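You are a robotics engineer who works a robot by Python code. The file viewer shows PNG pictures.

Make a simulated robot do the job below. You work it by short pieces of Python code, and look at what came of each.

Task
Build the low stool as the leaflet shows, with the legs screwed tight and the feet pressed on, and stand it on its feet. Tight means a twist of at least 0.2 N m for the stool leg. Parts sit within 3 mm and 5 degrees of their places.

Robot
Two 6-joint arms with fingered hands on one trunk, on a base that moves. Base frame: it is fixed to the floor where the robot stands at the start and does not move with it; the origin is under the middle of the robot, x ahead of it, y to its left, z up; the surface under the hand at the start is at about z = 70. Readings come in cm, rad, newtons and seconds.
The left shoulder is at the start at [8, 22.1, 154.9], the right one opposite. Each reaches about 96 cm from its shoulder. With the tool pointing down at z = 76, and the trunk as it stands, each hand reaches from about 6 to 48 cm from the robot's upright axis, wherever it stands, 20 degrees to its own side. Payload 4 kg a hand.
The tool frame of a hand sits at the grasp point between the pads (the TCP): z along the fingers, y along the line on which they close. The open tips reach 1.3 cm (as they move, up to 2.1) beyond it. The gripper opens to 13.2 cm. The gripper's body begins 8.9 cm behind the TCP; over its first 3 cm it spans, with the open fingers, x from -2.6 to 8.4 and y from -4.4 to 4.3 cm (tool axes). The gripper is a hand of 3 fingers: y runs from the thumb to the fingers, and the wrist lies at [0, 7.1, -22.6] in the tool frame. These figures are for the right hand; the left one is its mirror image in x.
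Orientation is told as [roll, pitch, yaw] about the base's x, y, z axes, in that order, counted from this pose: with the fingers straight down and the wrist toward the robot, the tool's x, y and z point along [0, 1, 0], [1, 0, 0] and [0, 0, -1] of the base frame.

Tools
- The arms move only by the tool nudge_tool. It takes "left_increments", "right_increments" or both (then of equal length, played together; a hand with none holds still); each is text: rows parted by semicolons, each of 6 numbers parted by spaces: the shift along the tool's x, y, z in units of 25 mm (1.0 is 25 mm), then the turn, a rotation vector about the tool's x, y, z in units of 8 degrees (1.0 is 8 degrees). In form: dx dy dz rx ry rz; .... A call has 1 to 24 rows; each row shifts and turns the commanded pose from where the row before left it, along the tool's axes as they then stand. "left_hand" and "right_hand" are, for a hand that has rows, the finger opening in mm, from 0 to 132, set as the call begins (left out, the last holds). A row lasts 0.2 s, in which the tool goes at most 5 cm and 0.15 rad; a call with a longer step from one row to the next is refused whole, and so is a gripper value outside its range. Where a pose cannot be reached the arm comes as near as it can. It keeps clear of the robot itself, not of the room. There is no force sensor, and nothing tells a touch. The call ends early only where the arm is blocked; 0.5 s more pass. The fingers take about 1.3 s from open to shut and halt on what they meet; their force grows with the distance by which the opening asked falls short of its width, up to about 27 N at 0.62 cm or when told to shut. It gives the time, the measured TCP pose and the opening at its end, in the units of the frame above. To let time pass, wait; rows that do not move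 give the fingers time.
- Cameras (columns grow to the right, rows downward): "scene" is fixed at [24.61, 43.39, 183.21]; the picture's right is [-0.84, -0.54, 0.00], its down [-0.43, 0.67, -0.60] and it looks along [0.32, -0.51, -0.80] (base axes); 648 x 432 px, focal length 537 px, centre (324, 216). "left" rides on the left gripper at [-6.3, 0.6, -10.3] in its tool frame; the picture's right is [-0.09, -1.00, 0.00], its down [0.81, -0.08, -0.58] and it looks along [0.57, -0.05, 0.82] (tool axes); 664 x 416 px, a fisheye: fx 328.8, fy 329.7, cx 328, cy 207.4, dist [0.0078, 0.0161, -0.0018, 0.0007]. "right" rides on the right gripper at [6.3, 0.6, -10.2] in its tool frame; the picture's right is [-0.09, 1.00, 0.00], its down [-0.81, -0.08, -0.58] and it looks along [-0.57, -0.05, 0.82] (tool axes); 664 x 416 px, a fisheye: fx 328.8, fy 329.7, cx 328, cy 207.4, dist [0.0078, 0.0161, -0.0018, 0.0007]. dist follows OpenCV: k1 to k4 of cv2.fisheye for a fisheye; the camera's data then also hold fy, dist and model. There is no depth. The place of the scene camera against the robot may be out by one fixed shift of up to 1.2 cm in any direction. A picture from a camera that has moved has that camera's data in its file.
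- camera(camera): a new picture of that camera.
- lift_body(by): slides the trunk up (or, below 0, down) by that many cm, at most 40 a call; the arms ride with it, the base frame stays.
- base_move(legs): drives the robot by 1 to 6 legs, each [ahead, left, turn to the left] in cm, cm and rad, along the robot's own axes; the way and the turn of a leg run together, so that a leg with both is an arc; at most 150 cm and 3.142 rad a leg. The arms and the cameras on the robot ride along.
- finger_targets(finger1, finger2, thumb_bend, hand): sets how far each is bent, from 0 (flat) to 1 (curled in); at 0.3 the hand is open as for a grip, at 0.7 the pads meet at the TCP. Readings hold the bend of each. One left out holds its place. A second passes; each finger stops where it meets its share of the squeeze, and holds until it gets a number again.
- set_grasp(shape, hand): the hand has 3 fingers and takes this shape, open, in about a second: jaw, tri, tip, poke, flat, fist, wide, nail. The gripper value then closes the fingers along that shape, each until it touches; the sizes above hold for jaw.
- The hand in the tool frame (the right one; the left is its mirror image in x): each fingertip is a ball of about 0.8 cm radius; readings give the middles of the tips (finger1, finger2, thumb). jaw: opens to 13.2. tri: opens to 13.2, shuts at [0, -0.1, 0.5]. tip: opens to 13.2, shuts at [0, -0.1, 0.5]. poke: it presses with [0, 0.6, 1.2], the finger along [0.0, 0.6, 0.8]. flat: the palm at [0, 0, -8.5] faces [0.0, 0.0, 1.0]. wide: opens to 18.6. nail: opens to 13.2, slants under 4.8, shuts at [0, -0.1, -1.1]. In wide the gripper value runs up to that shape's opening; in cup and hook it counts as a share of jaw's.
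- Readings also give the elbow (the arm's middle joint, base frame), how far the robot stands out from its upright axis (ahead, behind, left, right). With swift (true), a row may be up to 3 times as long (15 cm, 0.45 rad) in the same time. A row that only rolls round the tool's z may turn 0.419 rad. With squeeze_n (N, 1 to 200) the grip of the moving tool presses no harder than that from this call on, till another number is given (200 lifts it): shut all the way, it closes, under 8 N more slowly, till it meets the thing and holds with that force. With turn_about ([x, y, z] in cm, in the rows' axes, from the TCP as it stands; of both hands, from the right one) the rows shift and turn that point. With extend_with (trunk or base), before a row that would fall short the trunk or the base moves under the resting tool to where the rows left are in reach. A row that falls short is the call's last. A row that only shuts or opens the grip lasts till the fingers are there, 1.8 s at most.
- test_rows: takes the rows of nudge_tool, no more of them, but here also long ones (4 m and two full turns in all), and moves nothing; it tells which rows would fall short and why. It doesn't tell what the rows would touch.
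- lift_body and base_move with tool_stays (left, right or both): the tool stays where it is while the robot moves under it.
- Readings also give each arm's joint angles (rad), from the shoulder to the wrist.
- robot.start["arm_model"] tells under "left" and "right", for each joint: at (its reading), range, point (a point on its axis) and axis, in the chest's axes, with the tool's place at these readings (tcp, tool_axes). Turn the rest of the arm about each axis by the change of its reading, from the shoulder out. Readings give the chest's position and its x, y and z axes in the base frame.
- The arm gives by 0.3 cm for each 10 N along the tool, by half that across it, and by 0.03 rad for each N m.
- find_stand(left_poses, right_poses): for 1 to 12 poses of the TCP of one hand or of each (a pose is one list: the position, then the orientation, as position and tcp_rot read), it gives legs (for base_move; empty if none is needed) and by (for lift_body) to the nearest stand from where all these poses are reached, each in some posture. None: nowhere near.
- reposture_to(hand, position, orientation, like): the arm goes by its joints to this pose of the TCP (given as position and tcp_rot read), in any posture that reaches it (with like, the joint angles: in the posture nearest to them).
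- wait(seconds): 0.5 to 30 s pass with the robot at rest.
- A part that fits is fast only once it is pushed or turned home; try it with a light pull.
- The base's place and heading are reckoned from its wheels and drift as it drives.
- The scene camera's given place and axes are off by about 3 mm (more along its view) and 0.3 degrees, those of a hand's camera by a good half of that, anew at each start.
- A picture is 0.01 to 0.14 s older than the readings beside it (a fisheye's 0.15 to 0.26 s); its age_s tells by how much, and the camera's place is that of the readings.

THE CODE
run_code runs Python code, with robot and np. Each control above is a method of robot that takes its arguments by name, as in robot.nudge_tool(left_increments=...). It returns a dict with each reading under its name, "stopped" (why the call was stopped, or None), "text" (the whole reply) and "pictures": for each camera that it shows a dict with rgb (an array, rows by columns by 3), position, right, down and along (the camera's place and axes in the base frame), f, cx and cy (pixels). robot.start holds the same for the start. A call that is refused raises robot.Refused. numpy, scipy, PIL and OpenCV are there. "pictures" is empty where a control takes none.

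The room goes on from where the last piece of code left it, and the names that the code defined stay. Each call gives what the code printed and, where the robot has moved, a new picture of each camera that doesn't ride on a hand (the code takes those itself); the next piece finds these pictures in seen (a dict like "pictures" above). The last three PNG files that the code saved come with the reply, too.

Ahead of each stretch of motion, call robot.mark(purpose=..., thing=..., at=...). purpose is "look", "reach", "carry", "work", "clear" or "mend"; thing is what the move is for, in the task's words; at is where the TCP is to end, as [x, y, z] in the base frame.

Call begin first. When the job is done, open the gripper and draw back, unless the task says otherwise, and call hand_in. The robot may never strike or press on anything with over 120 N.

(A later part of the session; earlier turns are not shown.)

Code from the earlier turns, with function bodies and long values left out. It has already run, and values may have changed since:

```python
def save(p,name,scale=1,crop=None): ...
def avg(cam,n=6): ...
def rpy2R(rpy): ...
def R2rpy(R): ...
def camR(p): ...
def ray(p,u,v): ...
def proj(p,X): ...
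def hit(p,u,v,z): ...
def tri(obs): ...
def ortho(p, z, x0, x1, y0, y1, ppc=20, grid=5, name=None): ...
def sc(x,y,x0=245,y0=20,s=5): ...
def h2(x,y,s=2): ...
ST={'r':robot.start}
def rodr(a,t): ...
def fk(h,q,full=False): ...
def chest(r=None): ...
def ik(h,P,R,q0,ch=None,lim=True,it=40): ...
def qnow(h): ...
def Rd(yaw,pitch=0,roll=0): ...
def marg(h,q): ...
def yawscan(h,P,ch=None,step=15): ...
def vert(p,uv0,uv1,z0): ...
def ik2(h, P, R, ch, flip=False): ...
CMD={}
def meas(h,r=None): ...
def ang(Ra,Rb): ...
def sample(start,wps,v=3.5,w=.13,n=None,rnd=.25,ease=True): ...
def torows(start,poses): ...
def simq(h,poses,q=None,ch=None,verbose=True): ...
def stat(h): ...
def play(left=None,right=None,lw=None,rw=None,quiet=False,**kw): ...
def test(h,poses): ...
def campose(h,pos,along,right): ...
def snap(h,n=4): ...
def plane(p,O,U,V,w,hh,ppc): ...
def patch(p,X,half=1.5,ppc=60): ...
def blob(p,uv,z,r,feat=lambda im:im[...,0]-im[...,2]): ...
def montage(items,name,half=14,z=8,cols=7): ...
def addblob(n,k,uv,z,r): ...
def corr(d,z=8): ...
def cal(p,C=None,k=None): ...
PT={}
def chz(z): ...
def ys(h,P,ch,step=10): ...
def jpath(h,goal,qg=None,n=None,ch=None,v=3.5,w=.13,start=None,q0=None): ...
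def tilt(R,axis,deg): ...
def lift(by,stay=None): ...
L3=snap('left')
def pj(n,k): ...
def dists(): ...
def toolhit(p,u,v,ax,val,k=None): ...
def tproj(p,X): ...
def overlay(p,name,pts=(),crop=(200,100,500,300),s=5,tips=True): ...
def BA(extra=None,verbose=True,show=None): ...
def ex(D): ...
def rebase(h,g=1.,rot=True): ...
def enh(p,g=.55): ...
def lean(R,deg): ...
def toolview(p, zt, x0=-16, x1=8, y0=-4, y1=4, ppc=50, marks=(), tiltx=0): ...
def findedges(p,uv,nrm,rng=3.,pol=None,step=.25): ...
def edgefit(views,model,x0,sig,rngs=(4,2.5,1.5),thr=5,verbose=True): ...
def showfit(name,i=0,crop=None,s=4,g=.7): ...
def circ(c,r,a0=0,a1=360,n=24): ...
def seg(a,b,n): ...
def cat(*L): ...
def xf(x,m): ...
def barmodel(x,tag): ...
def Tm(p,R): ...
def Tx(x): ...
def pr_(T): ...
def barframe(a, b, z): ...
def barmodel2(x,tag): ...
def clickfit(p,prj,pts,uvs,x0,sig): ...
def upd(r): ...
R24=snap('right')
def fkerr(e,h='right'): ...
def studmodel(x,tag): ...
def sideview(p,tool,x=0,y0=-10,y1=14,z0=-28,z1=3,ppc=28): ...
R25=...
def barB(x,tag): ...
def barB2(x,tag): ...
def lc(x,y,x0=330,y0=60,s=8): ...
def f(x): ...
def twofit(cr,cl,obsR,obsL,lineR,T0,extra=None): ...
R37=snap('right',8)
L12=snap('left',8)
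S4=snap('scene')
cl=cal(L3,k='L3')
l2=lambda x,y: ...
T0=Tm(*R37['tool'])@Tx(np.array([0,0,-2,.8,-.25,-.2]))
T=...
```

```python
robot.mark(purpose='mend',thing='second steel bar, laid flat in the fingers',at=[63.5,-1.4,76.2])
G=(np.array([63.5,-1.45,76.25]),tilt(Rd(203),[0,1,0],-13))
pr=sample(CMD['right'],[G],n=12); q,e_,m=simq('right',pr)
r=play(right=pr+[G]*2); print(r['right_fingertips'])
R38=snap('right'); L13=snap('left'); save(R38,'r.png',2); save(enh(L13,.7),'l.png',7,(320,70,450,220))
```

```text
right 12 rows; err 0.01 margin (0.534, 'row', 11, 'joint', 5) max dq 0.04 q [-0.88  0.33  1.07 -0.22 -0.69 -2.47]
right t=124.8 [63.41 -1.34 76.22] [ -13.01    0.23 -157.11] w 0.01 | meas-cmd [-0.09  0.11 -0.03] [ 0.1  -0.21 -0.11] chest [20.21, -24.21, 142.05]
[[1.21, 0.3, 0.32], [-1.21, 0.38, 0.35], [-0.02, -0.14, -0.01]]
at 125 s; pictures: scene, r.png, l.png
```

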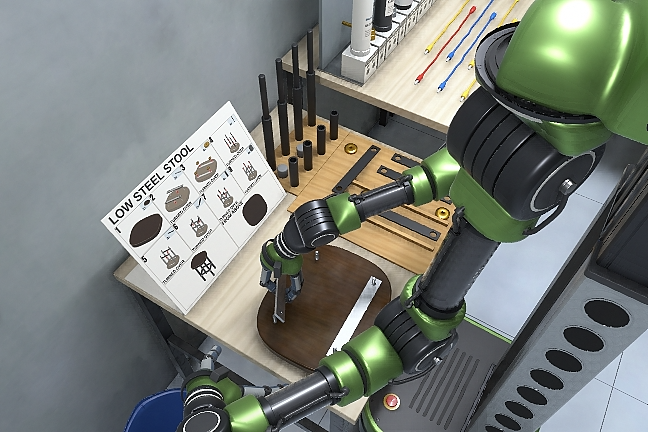

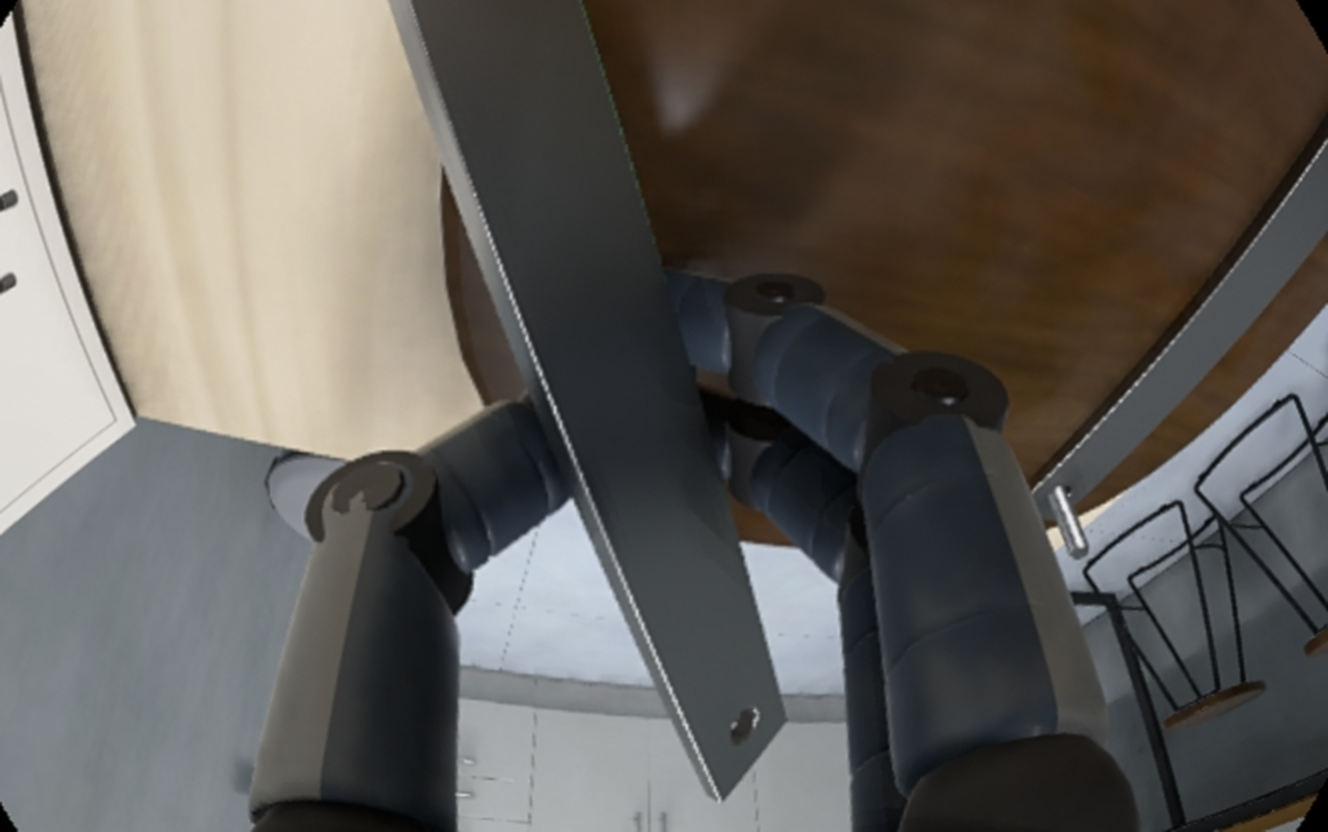

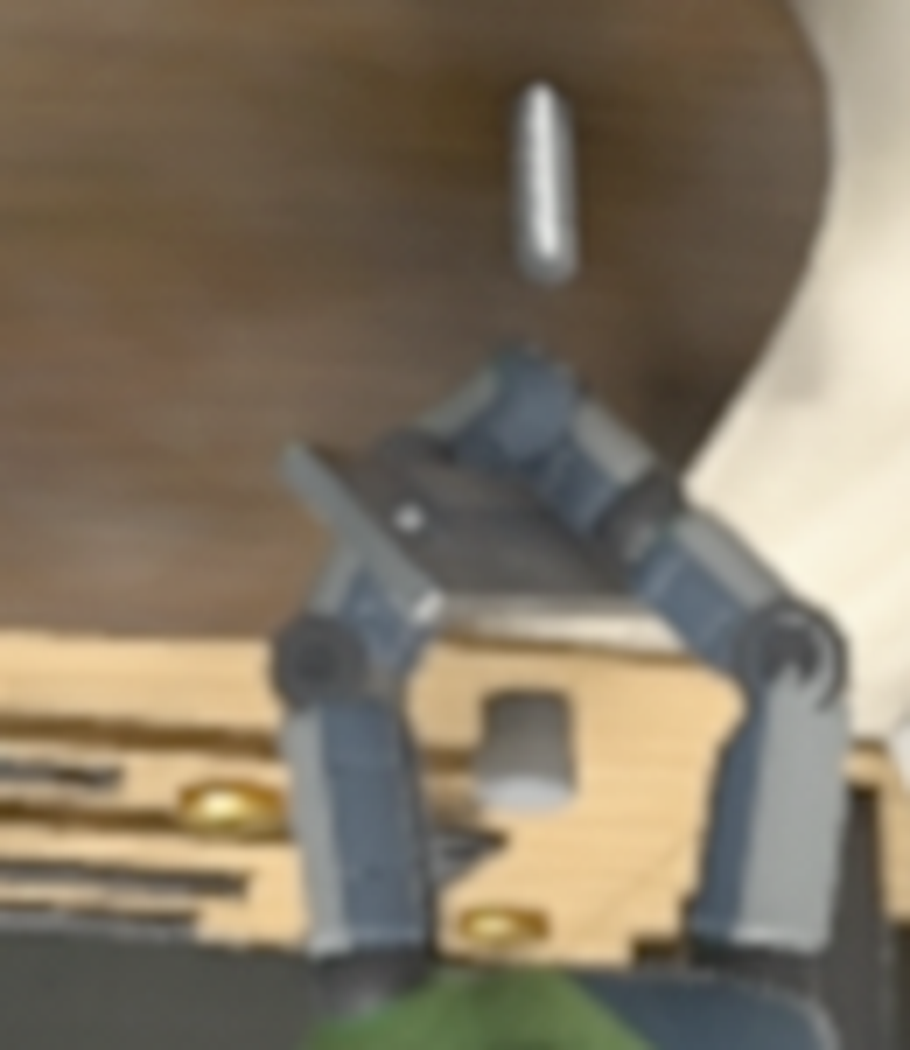

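```python
print(ST['r']['right_bend'])
r=upd(robot.finger_targets(thumb_bend=.685,hand='right')); print(r['right_fingertips'],r['right_bend'])
R39=snap('right'); save(R39,'r0.png',3,(180,0,480,416))
```

```text
[0.72, 0.72, 0.75]
[[1.22, -0.66, -0.18], [-1.19, -0.75, -0.17], [-0.04, -1.41, 0.39]] [0.77, 0.77, 0.67]
at 126 s; pictures: scene, r0.png
```

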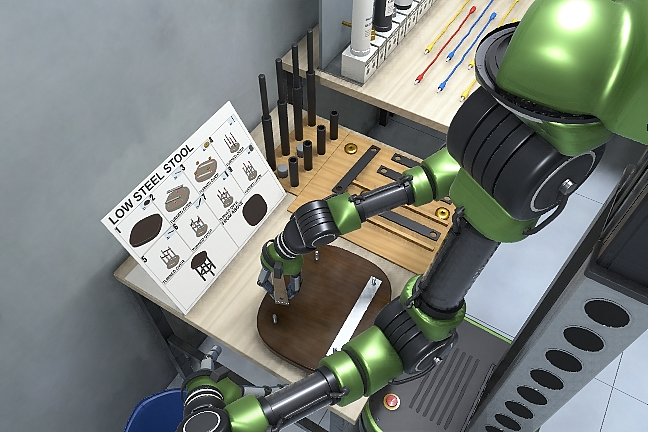

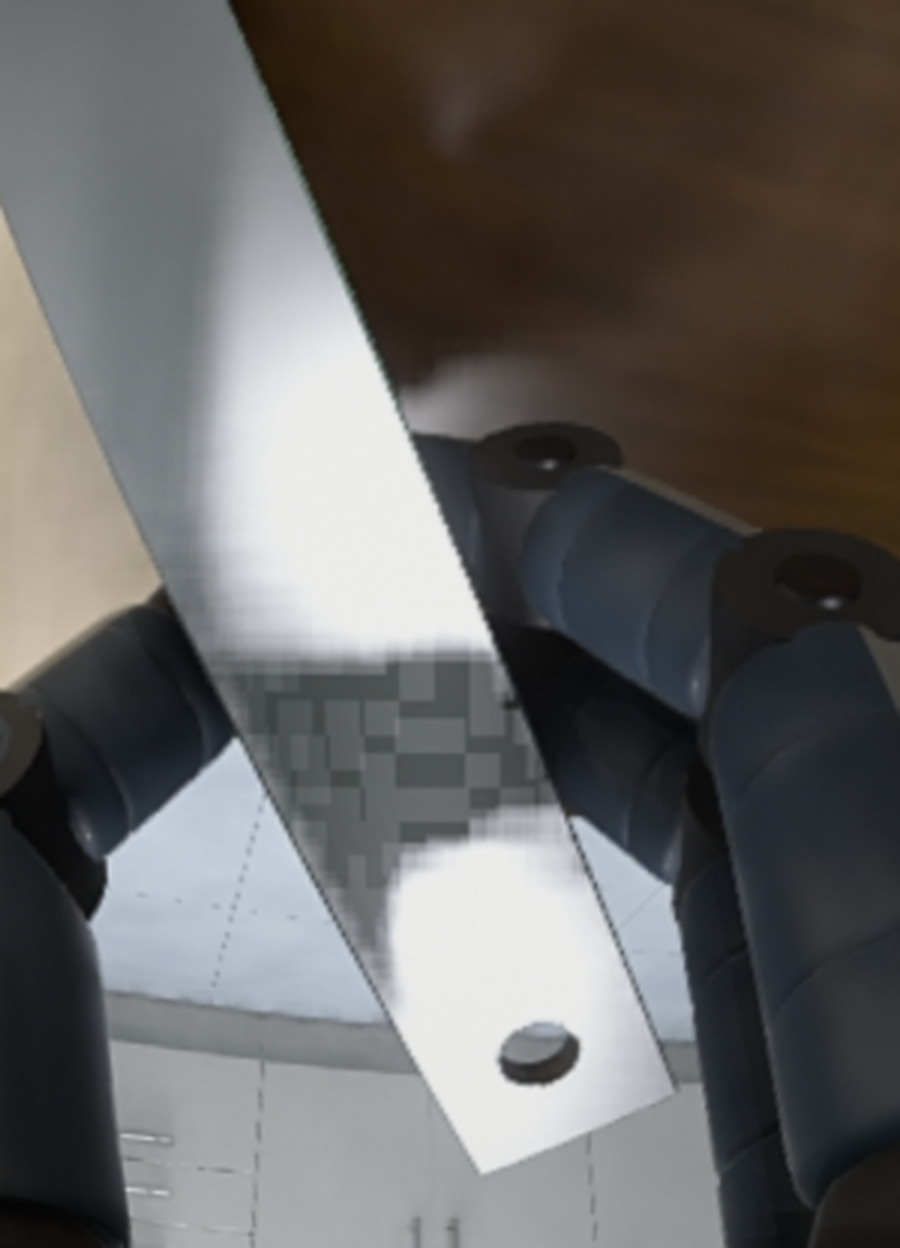

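```python
L14=snap('left'); save(enh(L14,.7),'l.png',7,(320,70,450,220)); save(R39,'r.png',2)
```

```text
at 126 s; pictures: l.png, r.png
```

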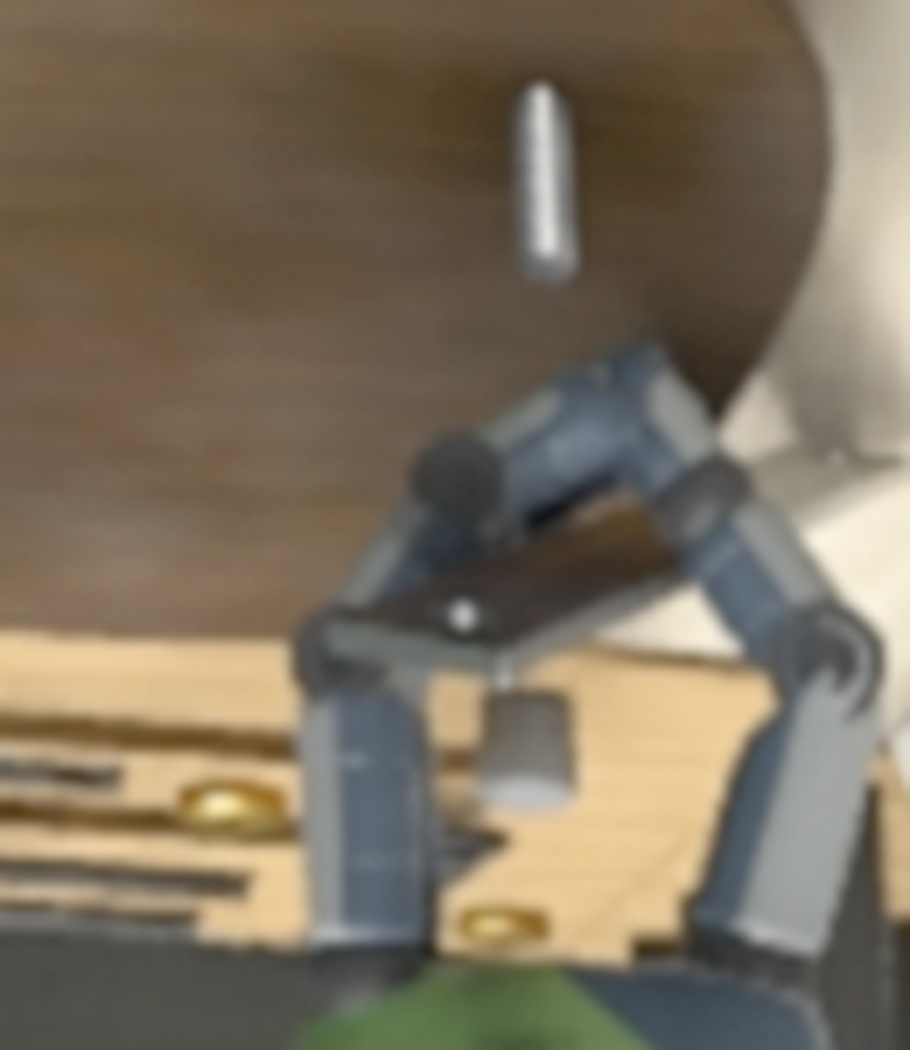

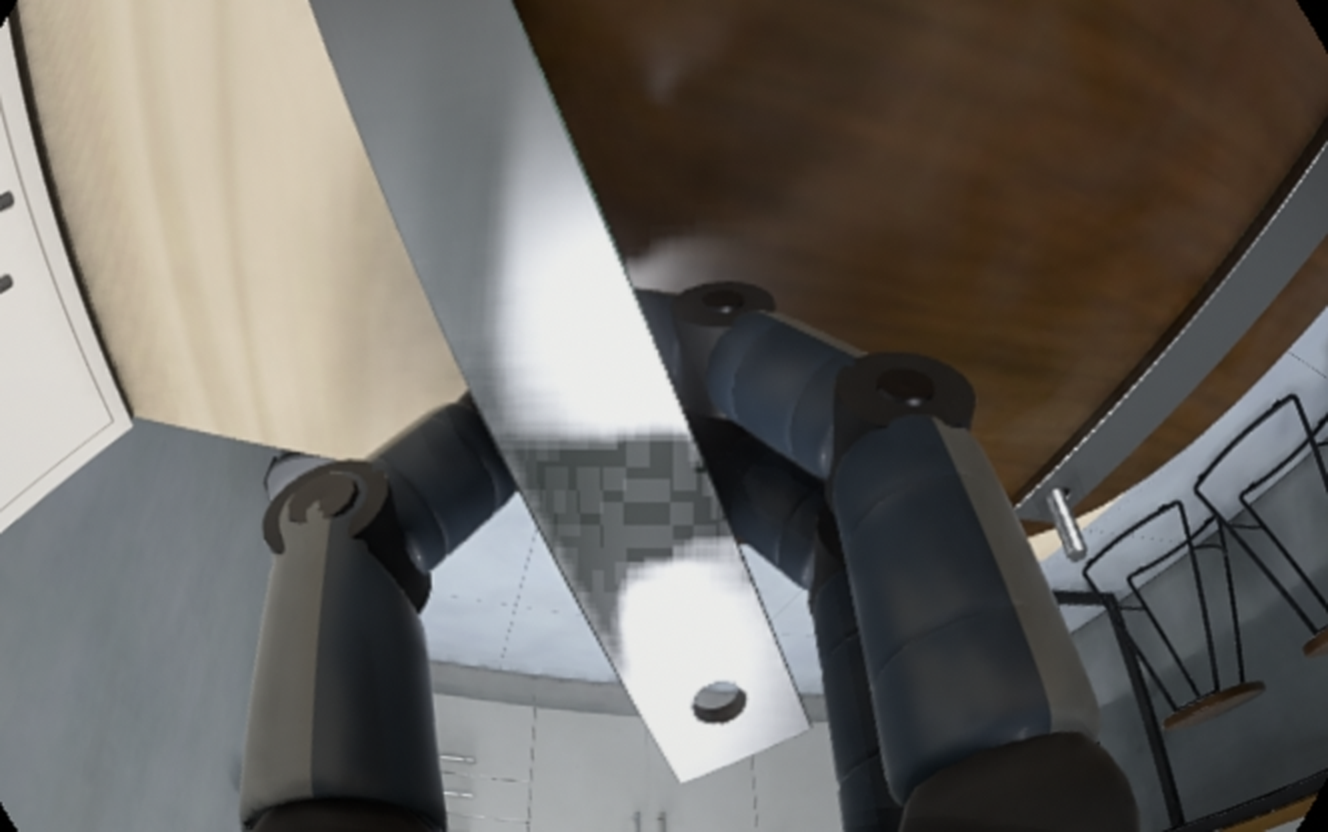

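```python
l3=lambda x,y:lc(x,y,320,70,7)
T=twofit(cal(R39),cl,[((-9.51,0,0),h2(719,702)),((-11,-1.4,0),h2(682,783)),((-11,1.4,0),h2(811,726))],
 [((-11,1.4,.4),l3(330,622)),((-11,-1.4,.4),l3(500,655)),((11,-1.4,.2),l3(905,462))],
 [(-1.4,h2(309,0)),(-1.4,h2(469,390)),(1.4,h2(513,0)),(1.4,h2(688,415))],Tm(*R39['tool'])@Tx(np.array([3,-1,-.5,.1,-.3,-.2])))
for q in ((11,1.4,.4),(11,-1.4,.4),(-11,1.4,.4),(-11,-1.4,.4),(0,0,.4),(3,1.4,.4),(5,1.4,.4)): X=(T@np.r_[q,1])[:3]; print(q,X)
print(np.linalg.inv(Tm(*R39['tool']))@T); print(np.linalg.inv(T)@np.r_[R39['tool'][0],1])
```

```text
res [ 0.6  0.5 -1.7  0.2  0.9 -0.5 -0.9 -0.7  0.1  0.   0.2 -0.1  0.  -0.  -0.1  0.1  0.  -0.   0.1 -0. ]
[66.79 -4.81 76.35] [ -32.47   18.4  -148.  ]
near hole [ 72.41 -10.76  71.51]
far hole [61.17  1.14 81.2 ]
(11, 1.4, 0.4) [ 72.14 -12.16  69.99]
(11, -1.4, 0.4) [ 74.39 -10.75  70.87]
(-11, 1.4, 0.4) [59.14  1.6  81.19]
(-11, -1.4, 0.4) [61.4   3.01 82.08]
(0, 0, 0.4) [66.77 -4.57 76.03]
(3, 1.4, 0.4) [67.41 -7.16 74.06]
(5, 1.4, 0.4) [68.6  -8.41 73.04]
[[ 0.9   0.22 -0.38  4.25]
 [-0.3   0.94 -0.17 -1.92]
 [ 0.31  0.27  0.91 -1.15]
 [ 0.    0.    0.    1.  ]]
[-4.04  1.19  2.3   1.  ]
at 126 s; pictures: none, as the robot has not moved
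```

```python
G=(np.array([61.9,-1.4,75.0]),tilt(Rd(214),[0,1,0],-7))
robot.mark(purpose='mend',thing='second steel bar, laid flat on the seat',at=G[0].tolist())
pr=sample(CMD['right'],[G],n=9); q,e_,m=simq('right',pr)
r=play(right=pr+[G])
R40=snap('right'); L15=snap('left'); save(R40,'r.png',2); save(enh(L15,.7),'l.png',6,(310,50,470,200))
```

```text
right 9 rows; err 0.01 margin (0.326, 'row', 8, 'joint', 5) max dq 0.03 q [-0.91  0.34  1.03 -0.18 -0.68 -2.68]
right t=128.1 [61.79 -1.3  74.89] [  -7.1     0.17 -145.99] w 0.01 | meas-cmd [-0.11  0.1  -0.11] [ 0.18 -0.08  0.01] chest [20.2, -24.21, 142.05]
at 128 s; pictures: scene, r.png, l.png
```

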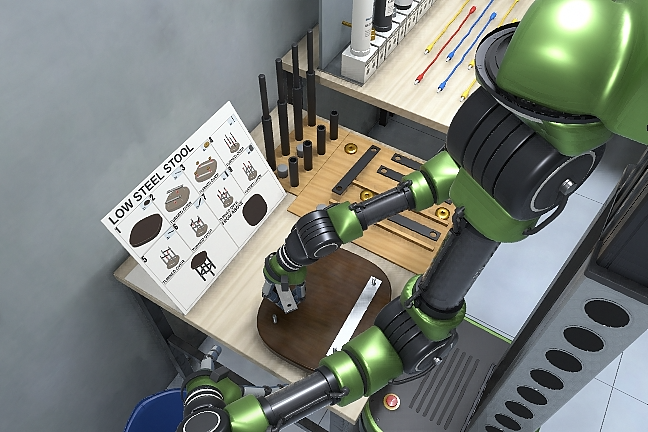

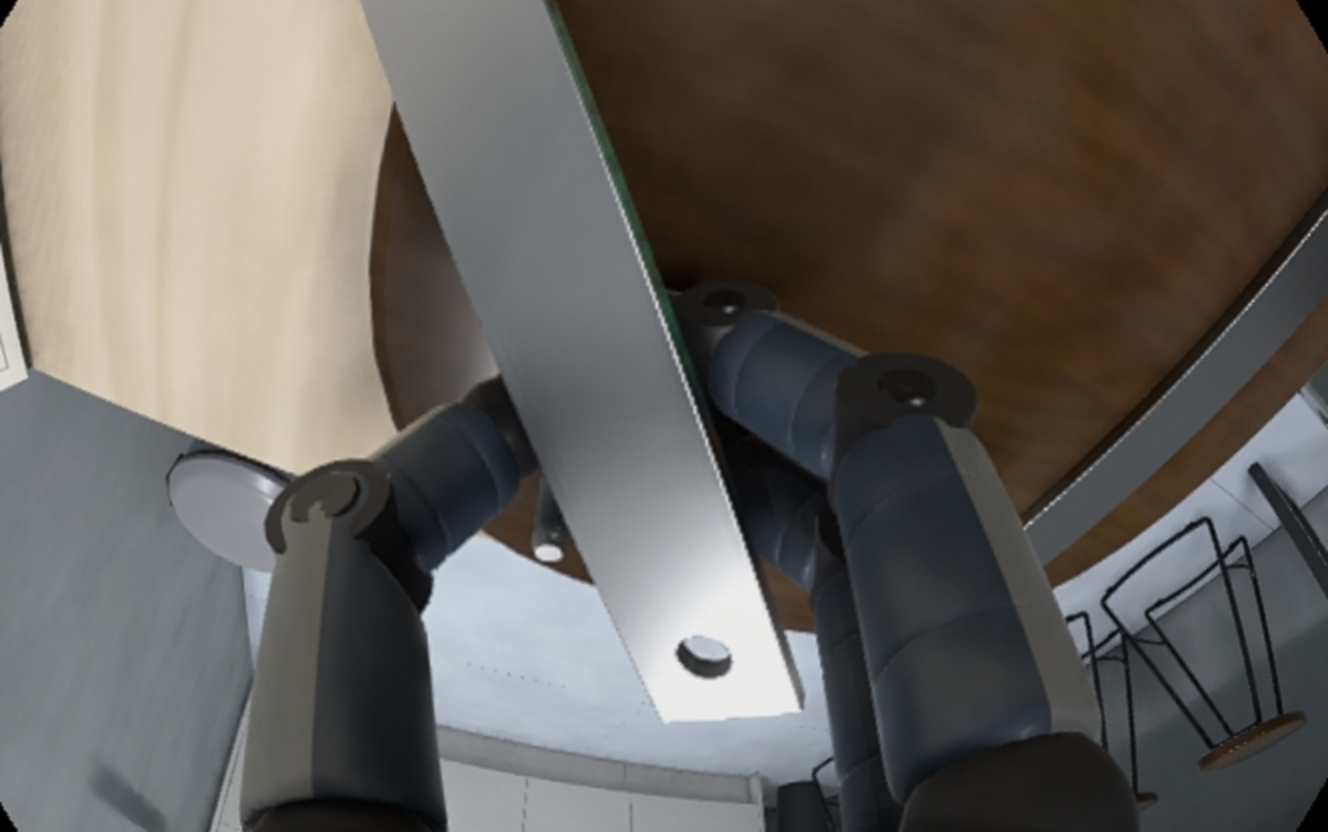

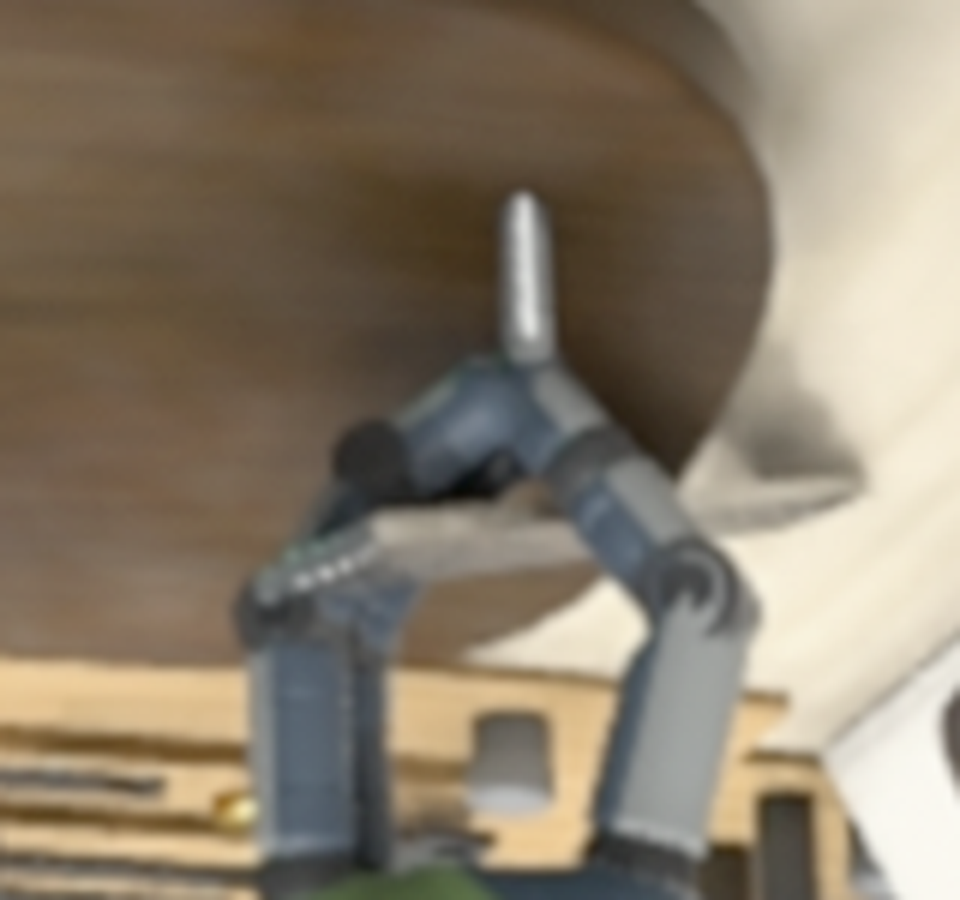

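```python
P,R=CMD['right']
r=play(right=[(P+[0,0,.1],R)]*4,rw=58,quiet=True)
G=(np.array([63.5,-2.5,78.5]),Rd(214))
r=play(right=sample(CMD['right'],[(P+[0,0,2.8],R),G],v=1.5)+[G]*2)
R41=snap('right'); save(R41,'r.png',2); ortho(cal(R41),73.4,52,78,-16,8,35,grid=1,name='o.png')
```

```text
right t=131.2 [63.4  -2.49 78.43] [  -0.11    0.23 -145.93] w 5.8 | meas-cmd [-0.1   0.01 -0.07] [ 0.22 -0.13  0.07] chest [20.18, -24.22, 142.05]
at 131 s; pictures: scene, r.png, o.png
```

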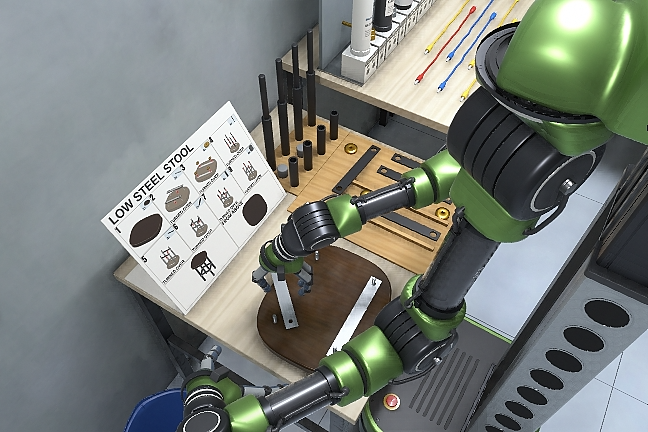

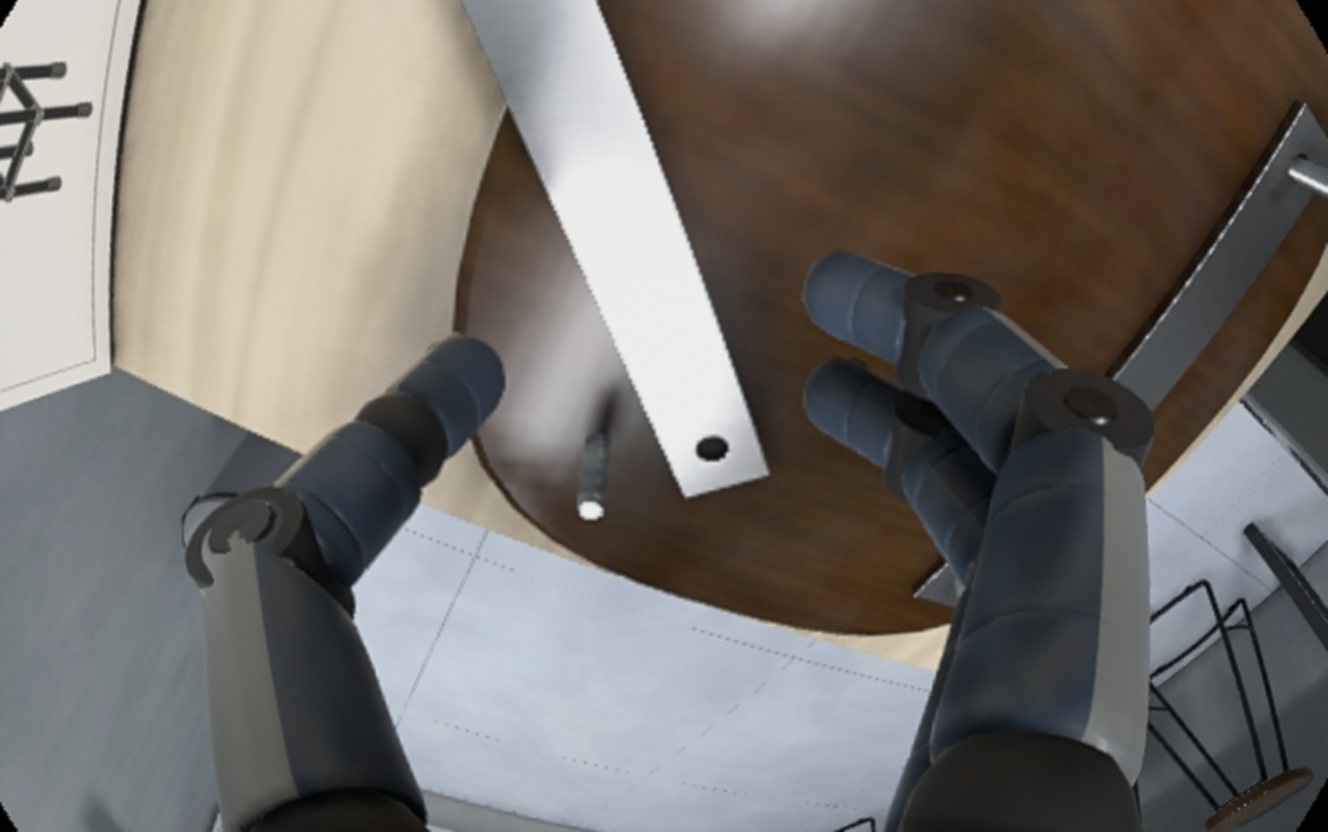

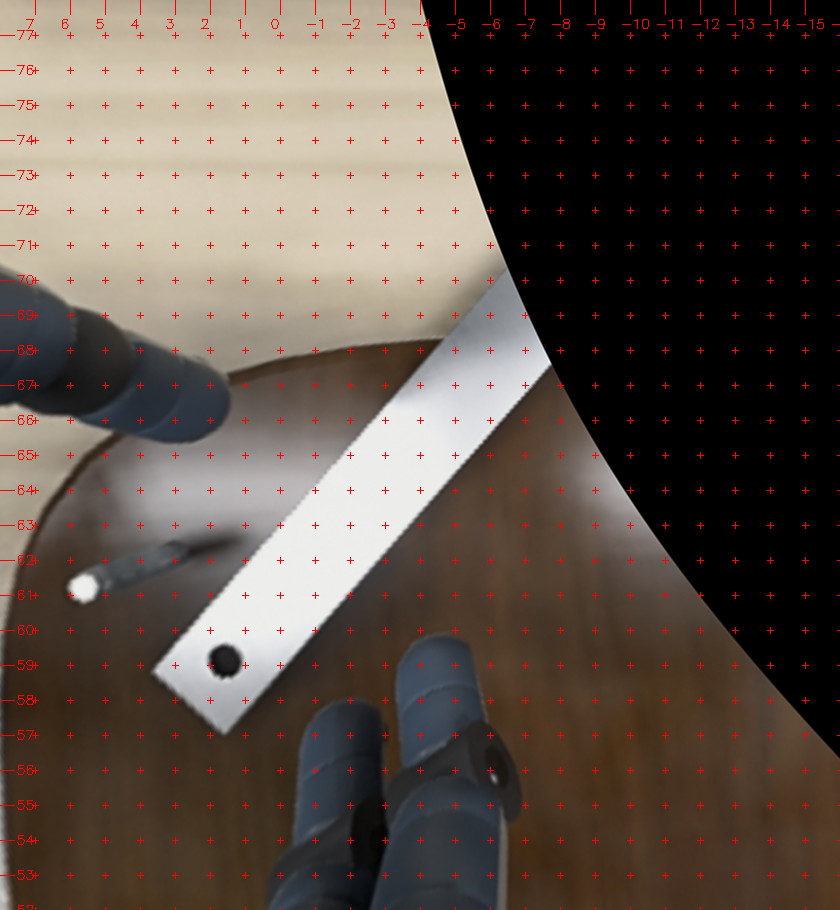

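```python
rebase('right')
A=np.array([62.6,-1.55,74.35]); R=lean(Rd(220),2)
pr=sample(CMD['right'],[(A+[0,0,1.5],R),(A,R)],v=1.0); q,e_,m=simq('right',pr)
p2=sample((A,R),[((58,1.2,74.35),lean(Rd(212),2)),((55.8,1,74.35),lean(Rd(188),2)),((55.6,-2,74.35),lean(Rd(182),2))],v=1.0,w=.06); simq('right',p2,q)
if m>.03:
    robot.mark(purpose='mend',thing='second steel bar, slid across the seat',at=[55.6,-2,74.5])
    r=play(right=pr,rw=42)
    r=play(right=[(A,R)]*3,rw=16,squeeze_n=15); print(r['right_fingertips'])
    r=play(right=p2+[p2[-1]]); print(r['right_fingertips'])
    R42=snap('right'); ortho(cal(R42),73.4,46,68,-12,12,35,grid=1,name='o.png')
```

```text
right 6 rows; err 0.00 margin (0.214, 'row', 3, 'joint', 5) max dq 0.05 q [-0.94  0.41  0.92 -0.23 -0.69 -2.78]
right 17 rows; err 0.01 margin (0.26, 'row', 0, 'joint', 5) max dq 0.08 q [-1.12  0.35  1.01 -0.65 -1.1  -1.83]
right t=132.7 [62.73 -1.43 74.45] [  -0.06   -1.72 -139.97] w 4.13 | meas-cmd [0.13 0.12 0.1 ] [ 0.22 -0.18  0.02] chest [20.15, -24.24, 142.06]
right t=134.1 [62.75 -1.4  74.44] [  -0.06   -1.6  -139.97] w 2.37 | meas-cmd [0.15 0.15 0.09] [ 0.3  -0.27  0.02] chest [20.17, -24.21, 142.06]
[[1.16, 1.62, 0.36], [-1.17, 1.85, 0.42], [-0.03, -1.87, 0.26]]
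right t=138.0 [55.96 -1.1  74.88] [  -0.86   -1.43 -176.47] w 2.07 | meas-cmd [0.36 0.9  0.53] [ 0.89 -0.53  1.5 ] chest [20.05, -24.01, 142.12]
[[1.21, 0.71, 0.2], [-1.24, 2.56, 0.61], [-0.08, -1.91, 0.36]]
at 138 s; pictures: scene, o.png
```

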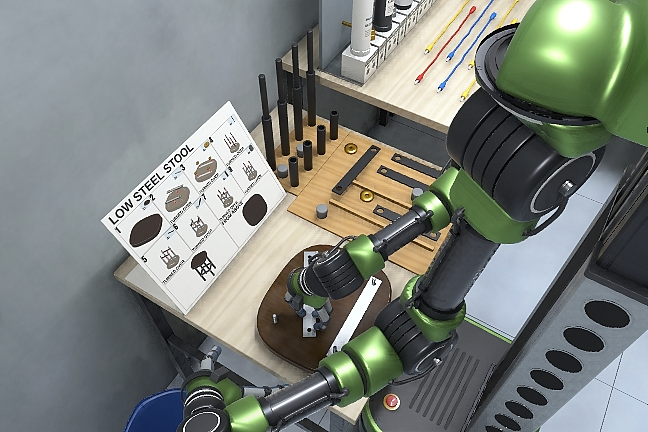

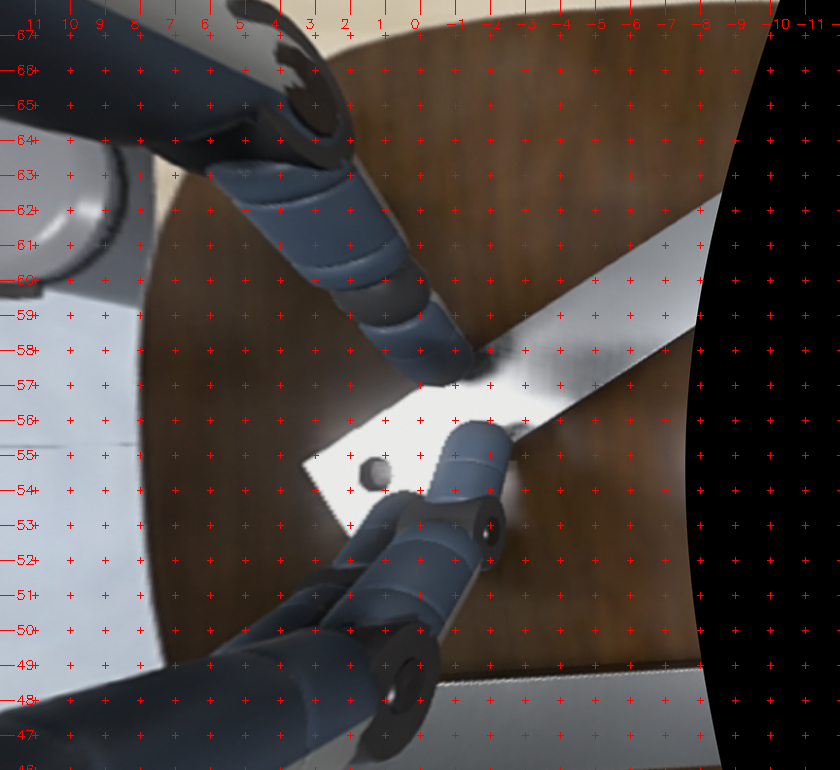

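```python
p,Rm=meas('right'); P=p+[-.1,-.15,-.05]; R=lean(Rd(183),2)
r=play(right=[(P,R)]*3,rw=46,quiet=True)
G=(np.array([56.8,-2.5,77.6]),Rd(205))
r=play(right=sample(CMD['right'],[(P+[0,0,2],R),G],v=1.3)+[G]*2)
R43=snap('right'); L16=snap('left'); ortho(cal(R43),73.4,44,72,-20,10,32,grid=1,name='o.png')
c=cal(L3,k='L3'); overlay(enh(L16,.7),'l.png',np.vstack([proj(c,PT[n]-[0,0,dz]) for n in ('s1','s2','s3','s4') for dz in (0,3)]),crop=(230,50,440,190),s=6,tips=False)
```

```text
right t=140.8 [56.73 -2.39 77.75] [  -0.06    0.29 -155.1 ] w 4.67 | meas-cmd [-0.07  0.11  0.15] [ 0.17 -0.24 -0.1 ] chest [20.08, -24.14, 142.08]
at 141 s; pictures: scene, o.png, l.png
```

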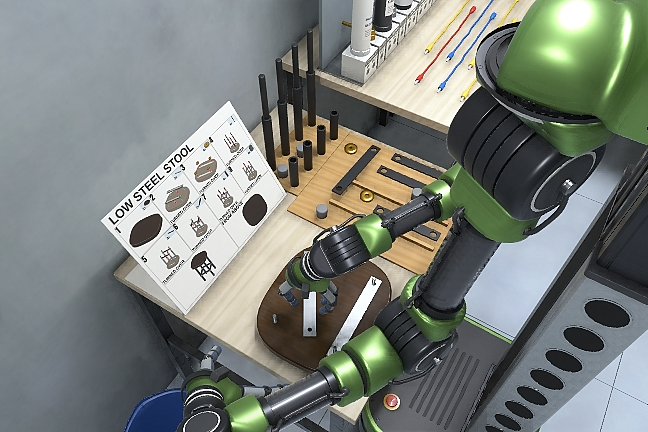

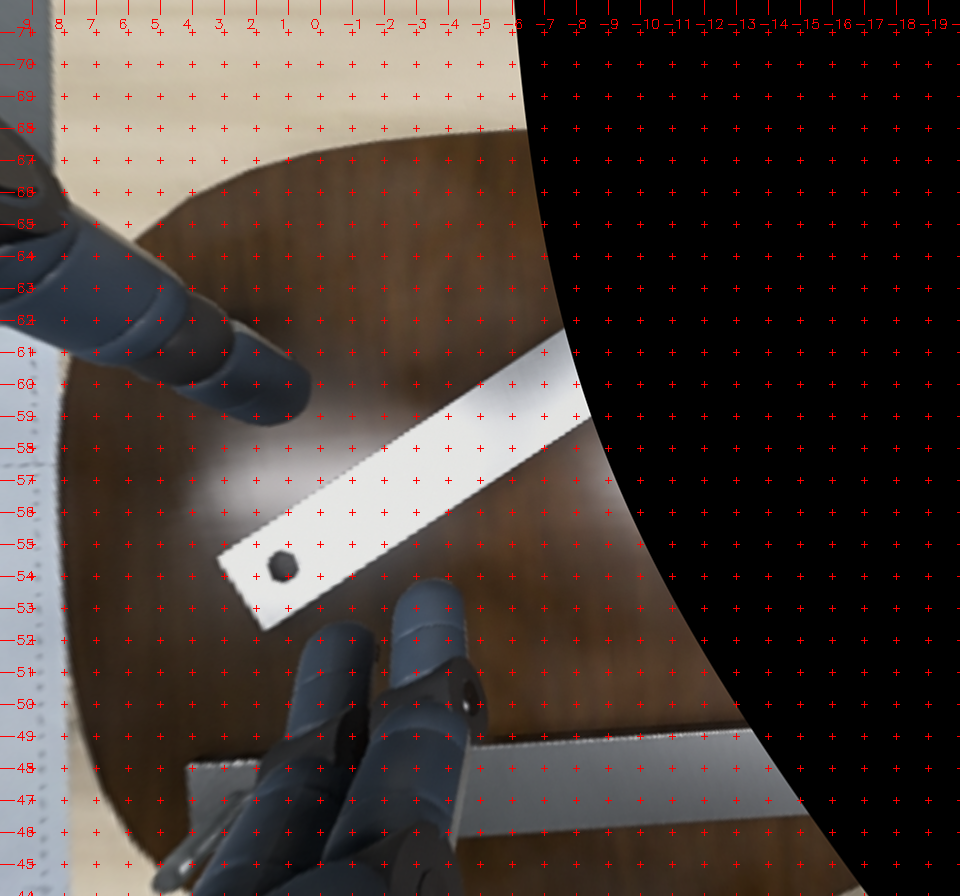

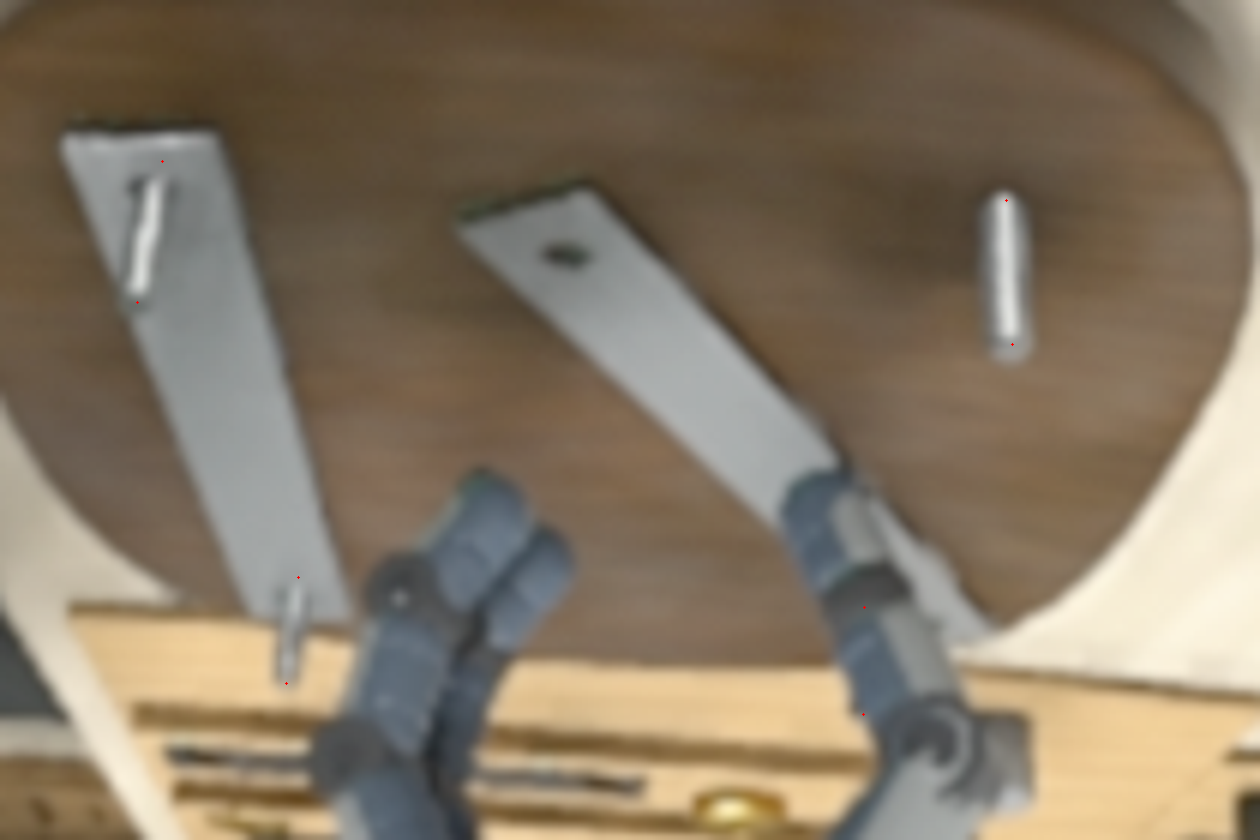

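```python
rebase('right')
u=np.array([np.sin(np.radians(33.2)),-np.cos(np.radians(33.2)),0]); A=np.array([54.3,1.17,74.3])+5.2*u; R=lean(Rd(213.2),2)
robot.mark(purpose='mend',thing='second steel bar, slid across the seat',at=(A-4.6*u).tolist())
r=play(right=sample(CMD['right'],[(A+[0,0,1.5],R),(A,R)],v=1.0),rw=40)
r=play(right=[(A,R)]*3,rw=20,squeeze_n=200); print(r['right_fingertips'])
p2=sample((A,R),[(A-4.6*u,R)],v=.9)
r=play(right=p2+[p2[-1]]*2); print(r['right_fingertips'])
R44=snap('right'); ortho(cal(R44),73.4,44,72,-16,12,32,grid=1,name='o.png')
```

```text
right t=142.1 [57.16 -3.18 74.49] [   0.11   -2.12 -146.68] w 4.03 | meas-cmd [0.01 0.   0.19] [-0.16  0.04  0.13] chest [20.04, -24.17, 142.1]
right t=143.8 [57.17 -3.22 74.44] [   0.17   -2.12 -146.68] w 2.33 | meas-cmd [ 0.02 -0.04  0.14] [-0.21  0.01  0.13] chest [20.05, -24.17, 142.09]
[[1.18, 1.65, 0.52], [-1.21, 1.66, 0.48], [-0.1, -1.87, 0.34]]
right t=146.3 [54.82  0.67 74.66] [   0.29   -2.23 -146.56] w 1.97 | meas-cmd [0.19 0.   0.36] [-0.37  0.04  0.25] chest [19.91, -24.33, 141.96]
[[1.21, 1.63, 0.54], [-1.2, 1.64, 0.34], [0.0, -1.53, 0.25]]
at 146 s; pictures: scene, o.png
```

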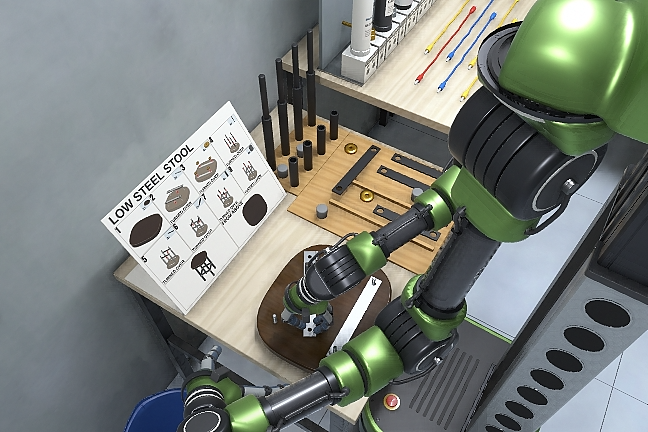

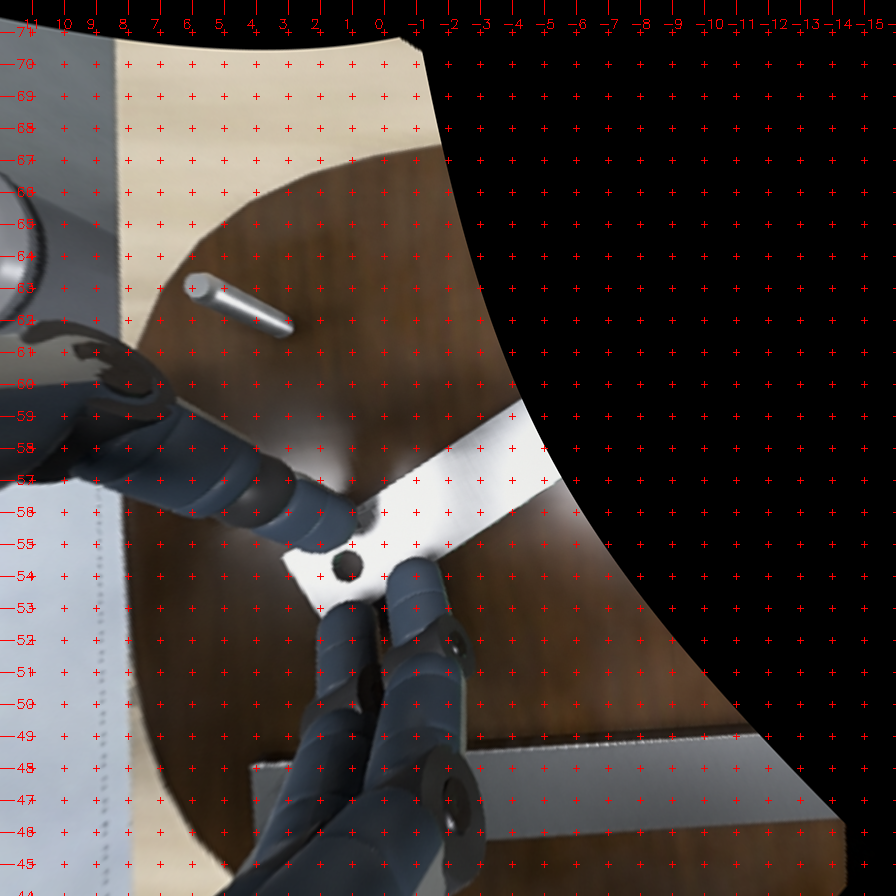

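```python
for P in [(67.7,-19.3,73.2),(67.2,-18.5,73.3)]:
  for yaw in (205,208,210,213):
    print(P,yaw,[(t,l,float(ik('right',P,lean(tilt(Rd(yaw),[0,1,0],t),l),[-.6,.3,1.1,0,-.7,-2.9],lim=False)[0][5].round(2))) for t in (-10,0) for l in (-3,2,7)])
c=cal(R24,k='R24'); ortho(c,73,58,72,-24,-8,50,grid=1,name='o.png')
ortho(cal(R25,k='R25'),73,58,76,-32,-12,40,grid=1,name='o2.png')
```

```text
(67.7, -19.3, 73.2) 205 [(-10, -3, -3.04), (-10, 2, -3.06), (-10, 7, -3.08), (0, -3, -2.84), (0, 2, -2.88), (0, 7, -2.91)]
(67.7, -19.3, 73.2) 208 [(-10, -3, -3.15), (-10, 2, -3.15), (-10, 7, -3.16), (0, -3, -2.94), (0, 2, -2.97), (0, 7, -2.99)]
(67.7, -19.3, 73.2) 210 [(-10, -3, -3.22), (-10, 2, -3.21), (-10, 7, -3.21), (0, -3, -3.01), (0, 2, -3.03), (0, 7, -3.04)]
(67.7, -19.3, 73.2) 213 [(-10, -3, -3.32), (-10, 2, -3.3), (-10, 7, -3.28), (0, -3, -3.11), (0, 2, -3.12), (0, 7, -3.12)]
(67.2, -18.5, 73.3) 205 [(-10, -3, -3.0), (-10, 2, -3.03), (-10, 7, -3.05), (0, -3, -2.8), (0, 2, -2.85), (0, 7, -2.89)]
(67.2, -18.5, 73.3) 208 [(-10, -3, -3.11), (-10, 2, -3.12), (-10, 7, -3.13), (0, -3, -2.9), (0, 2, -2.94), (0, 7, -2.96)]
(67.2, -18.5, 73.3) 210 [(-10, -3, -3.18), (-10, 2, -3.18), (-10, 7, -3.18), (0, -3, -2.97), (0, 2, -2.99), (0, 7, -3.01)]
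(67.2, -18.5, 73.3) 213 [(-10, -3, -3.28), (-10, 2, -3.26), (-10, 7, -3.25), (0, -3, -3.07), (0, 2, -3.08), (0, 7, -3.09)]
at 146 s; pictures: o.png, o2.png
```

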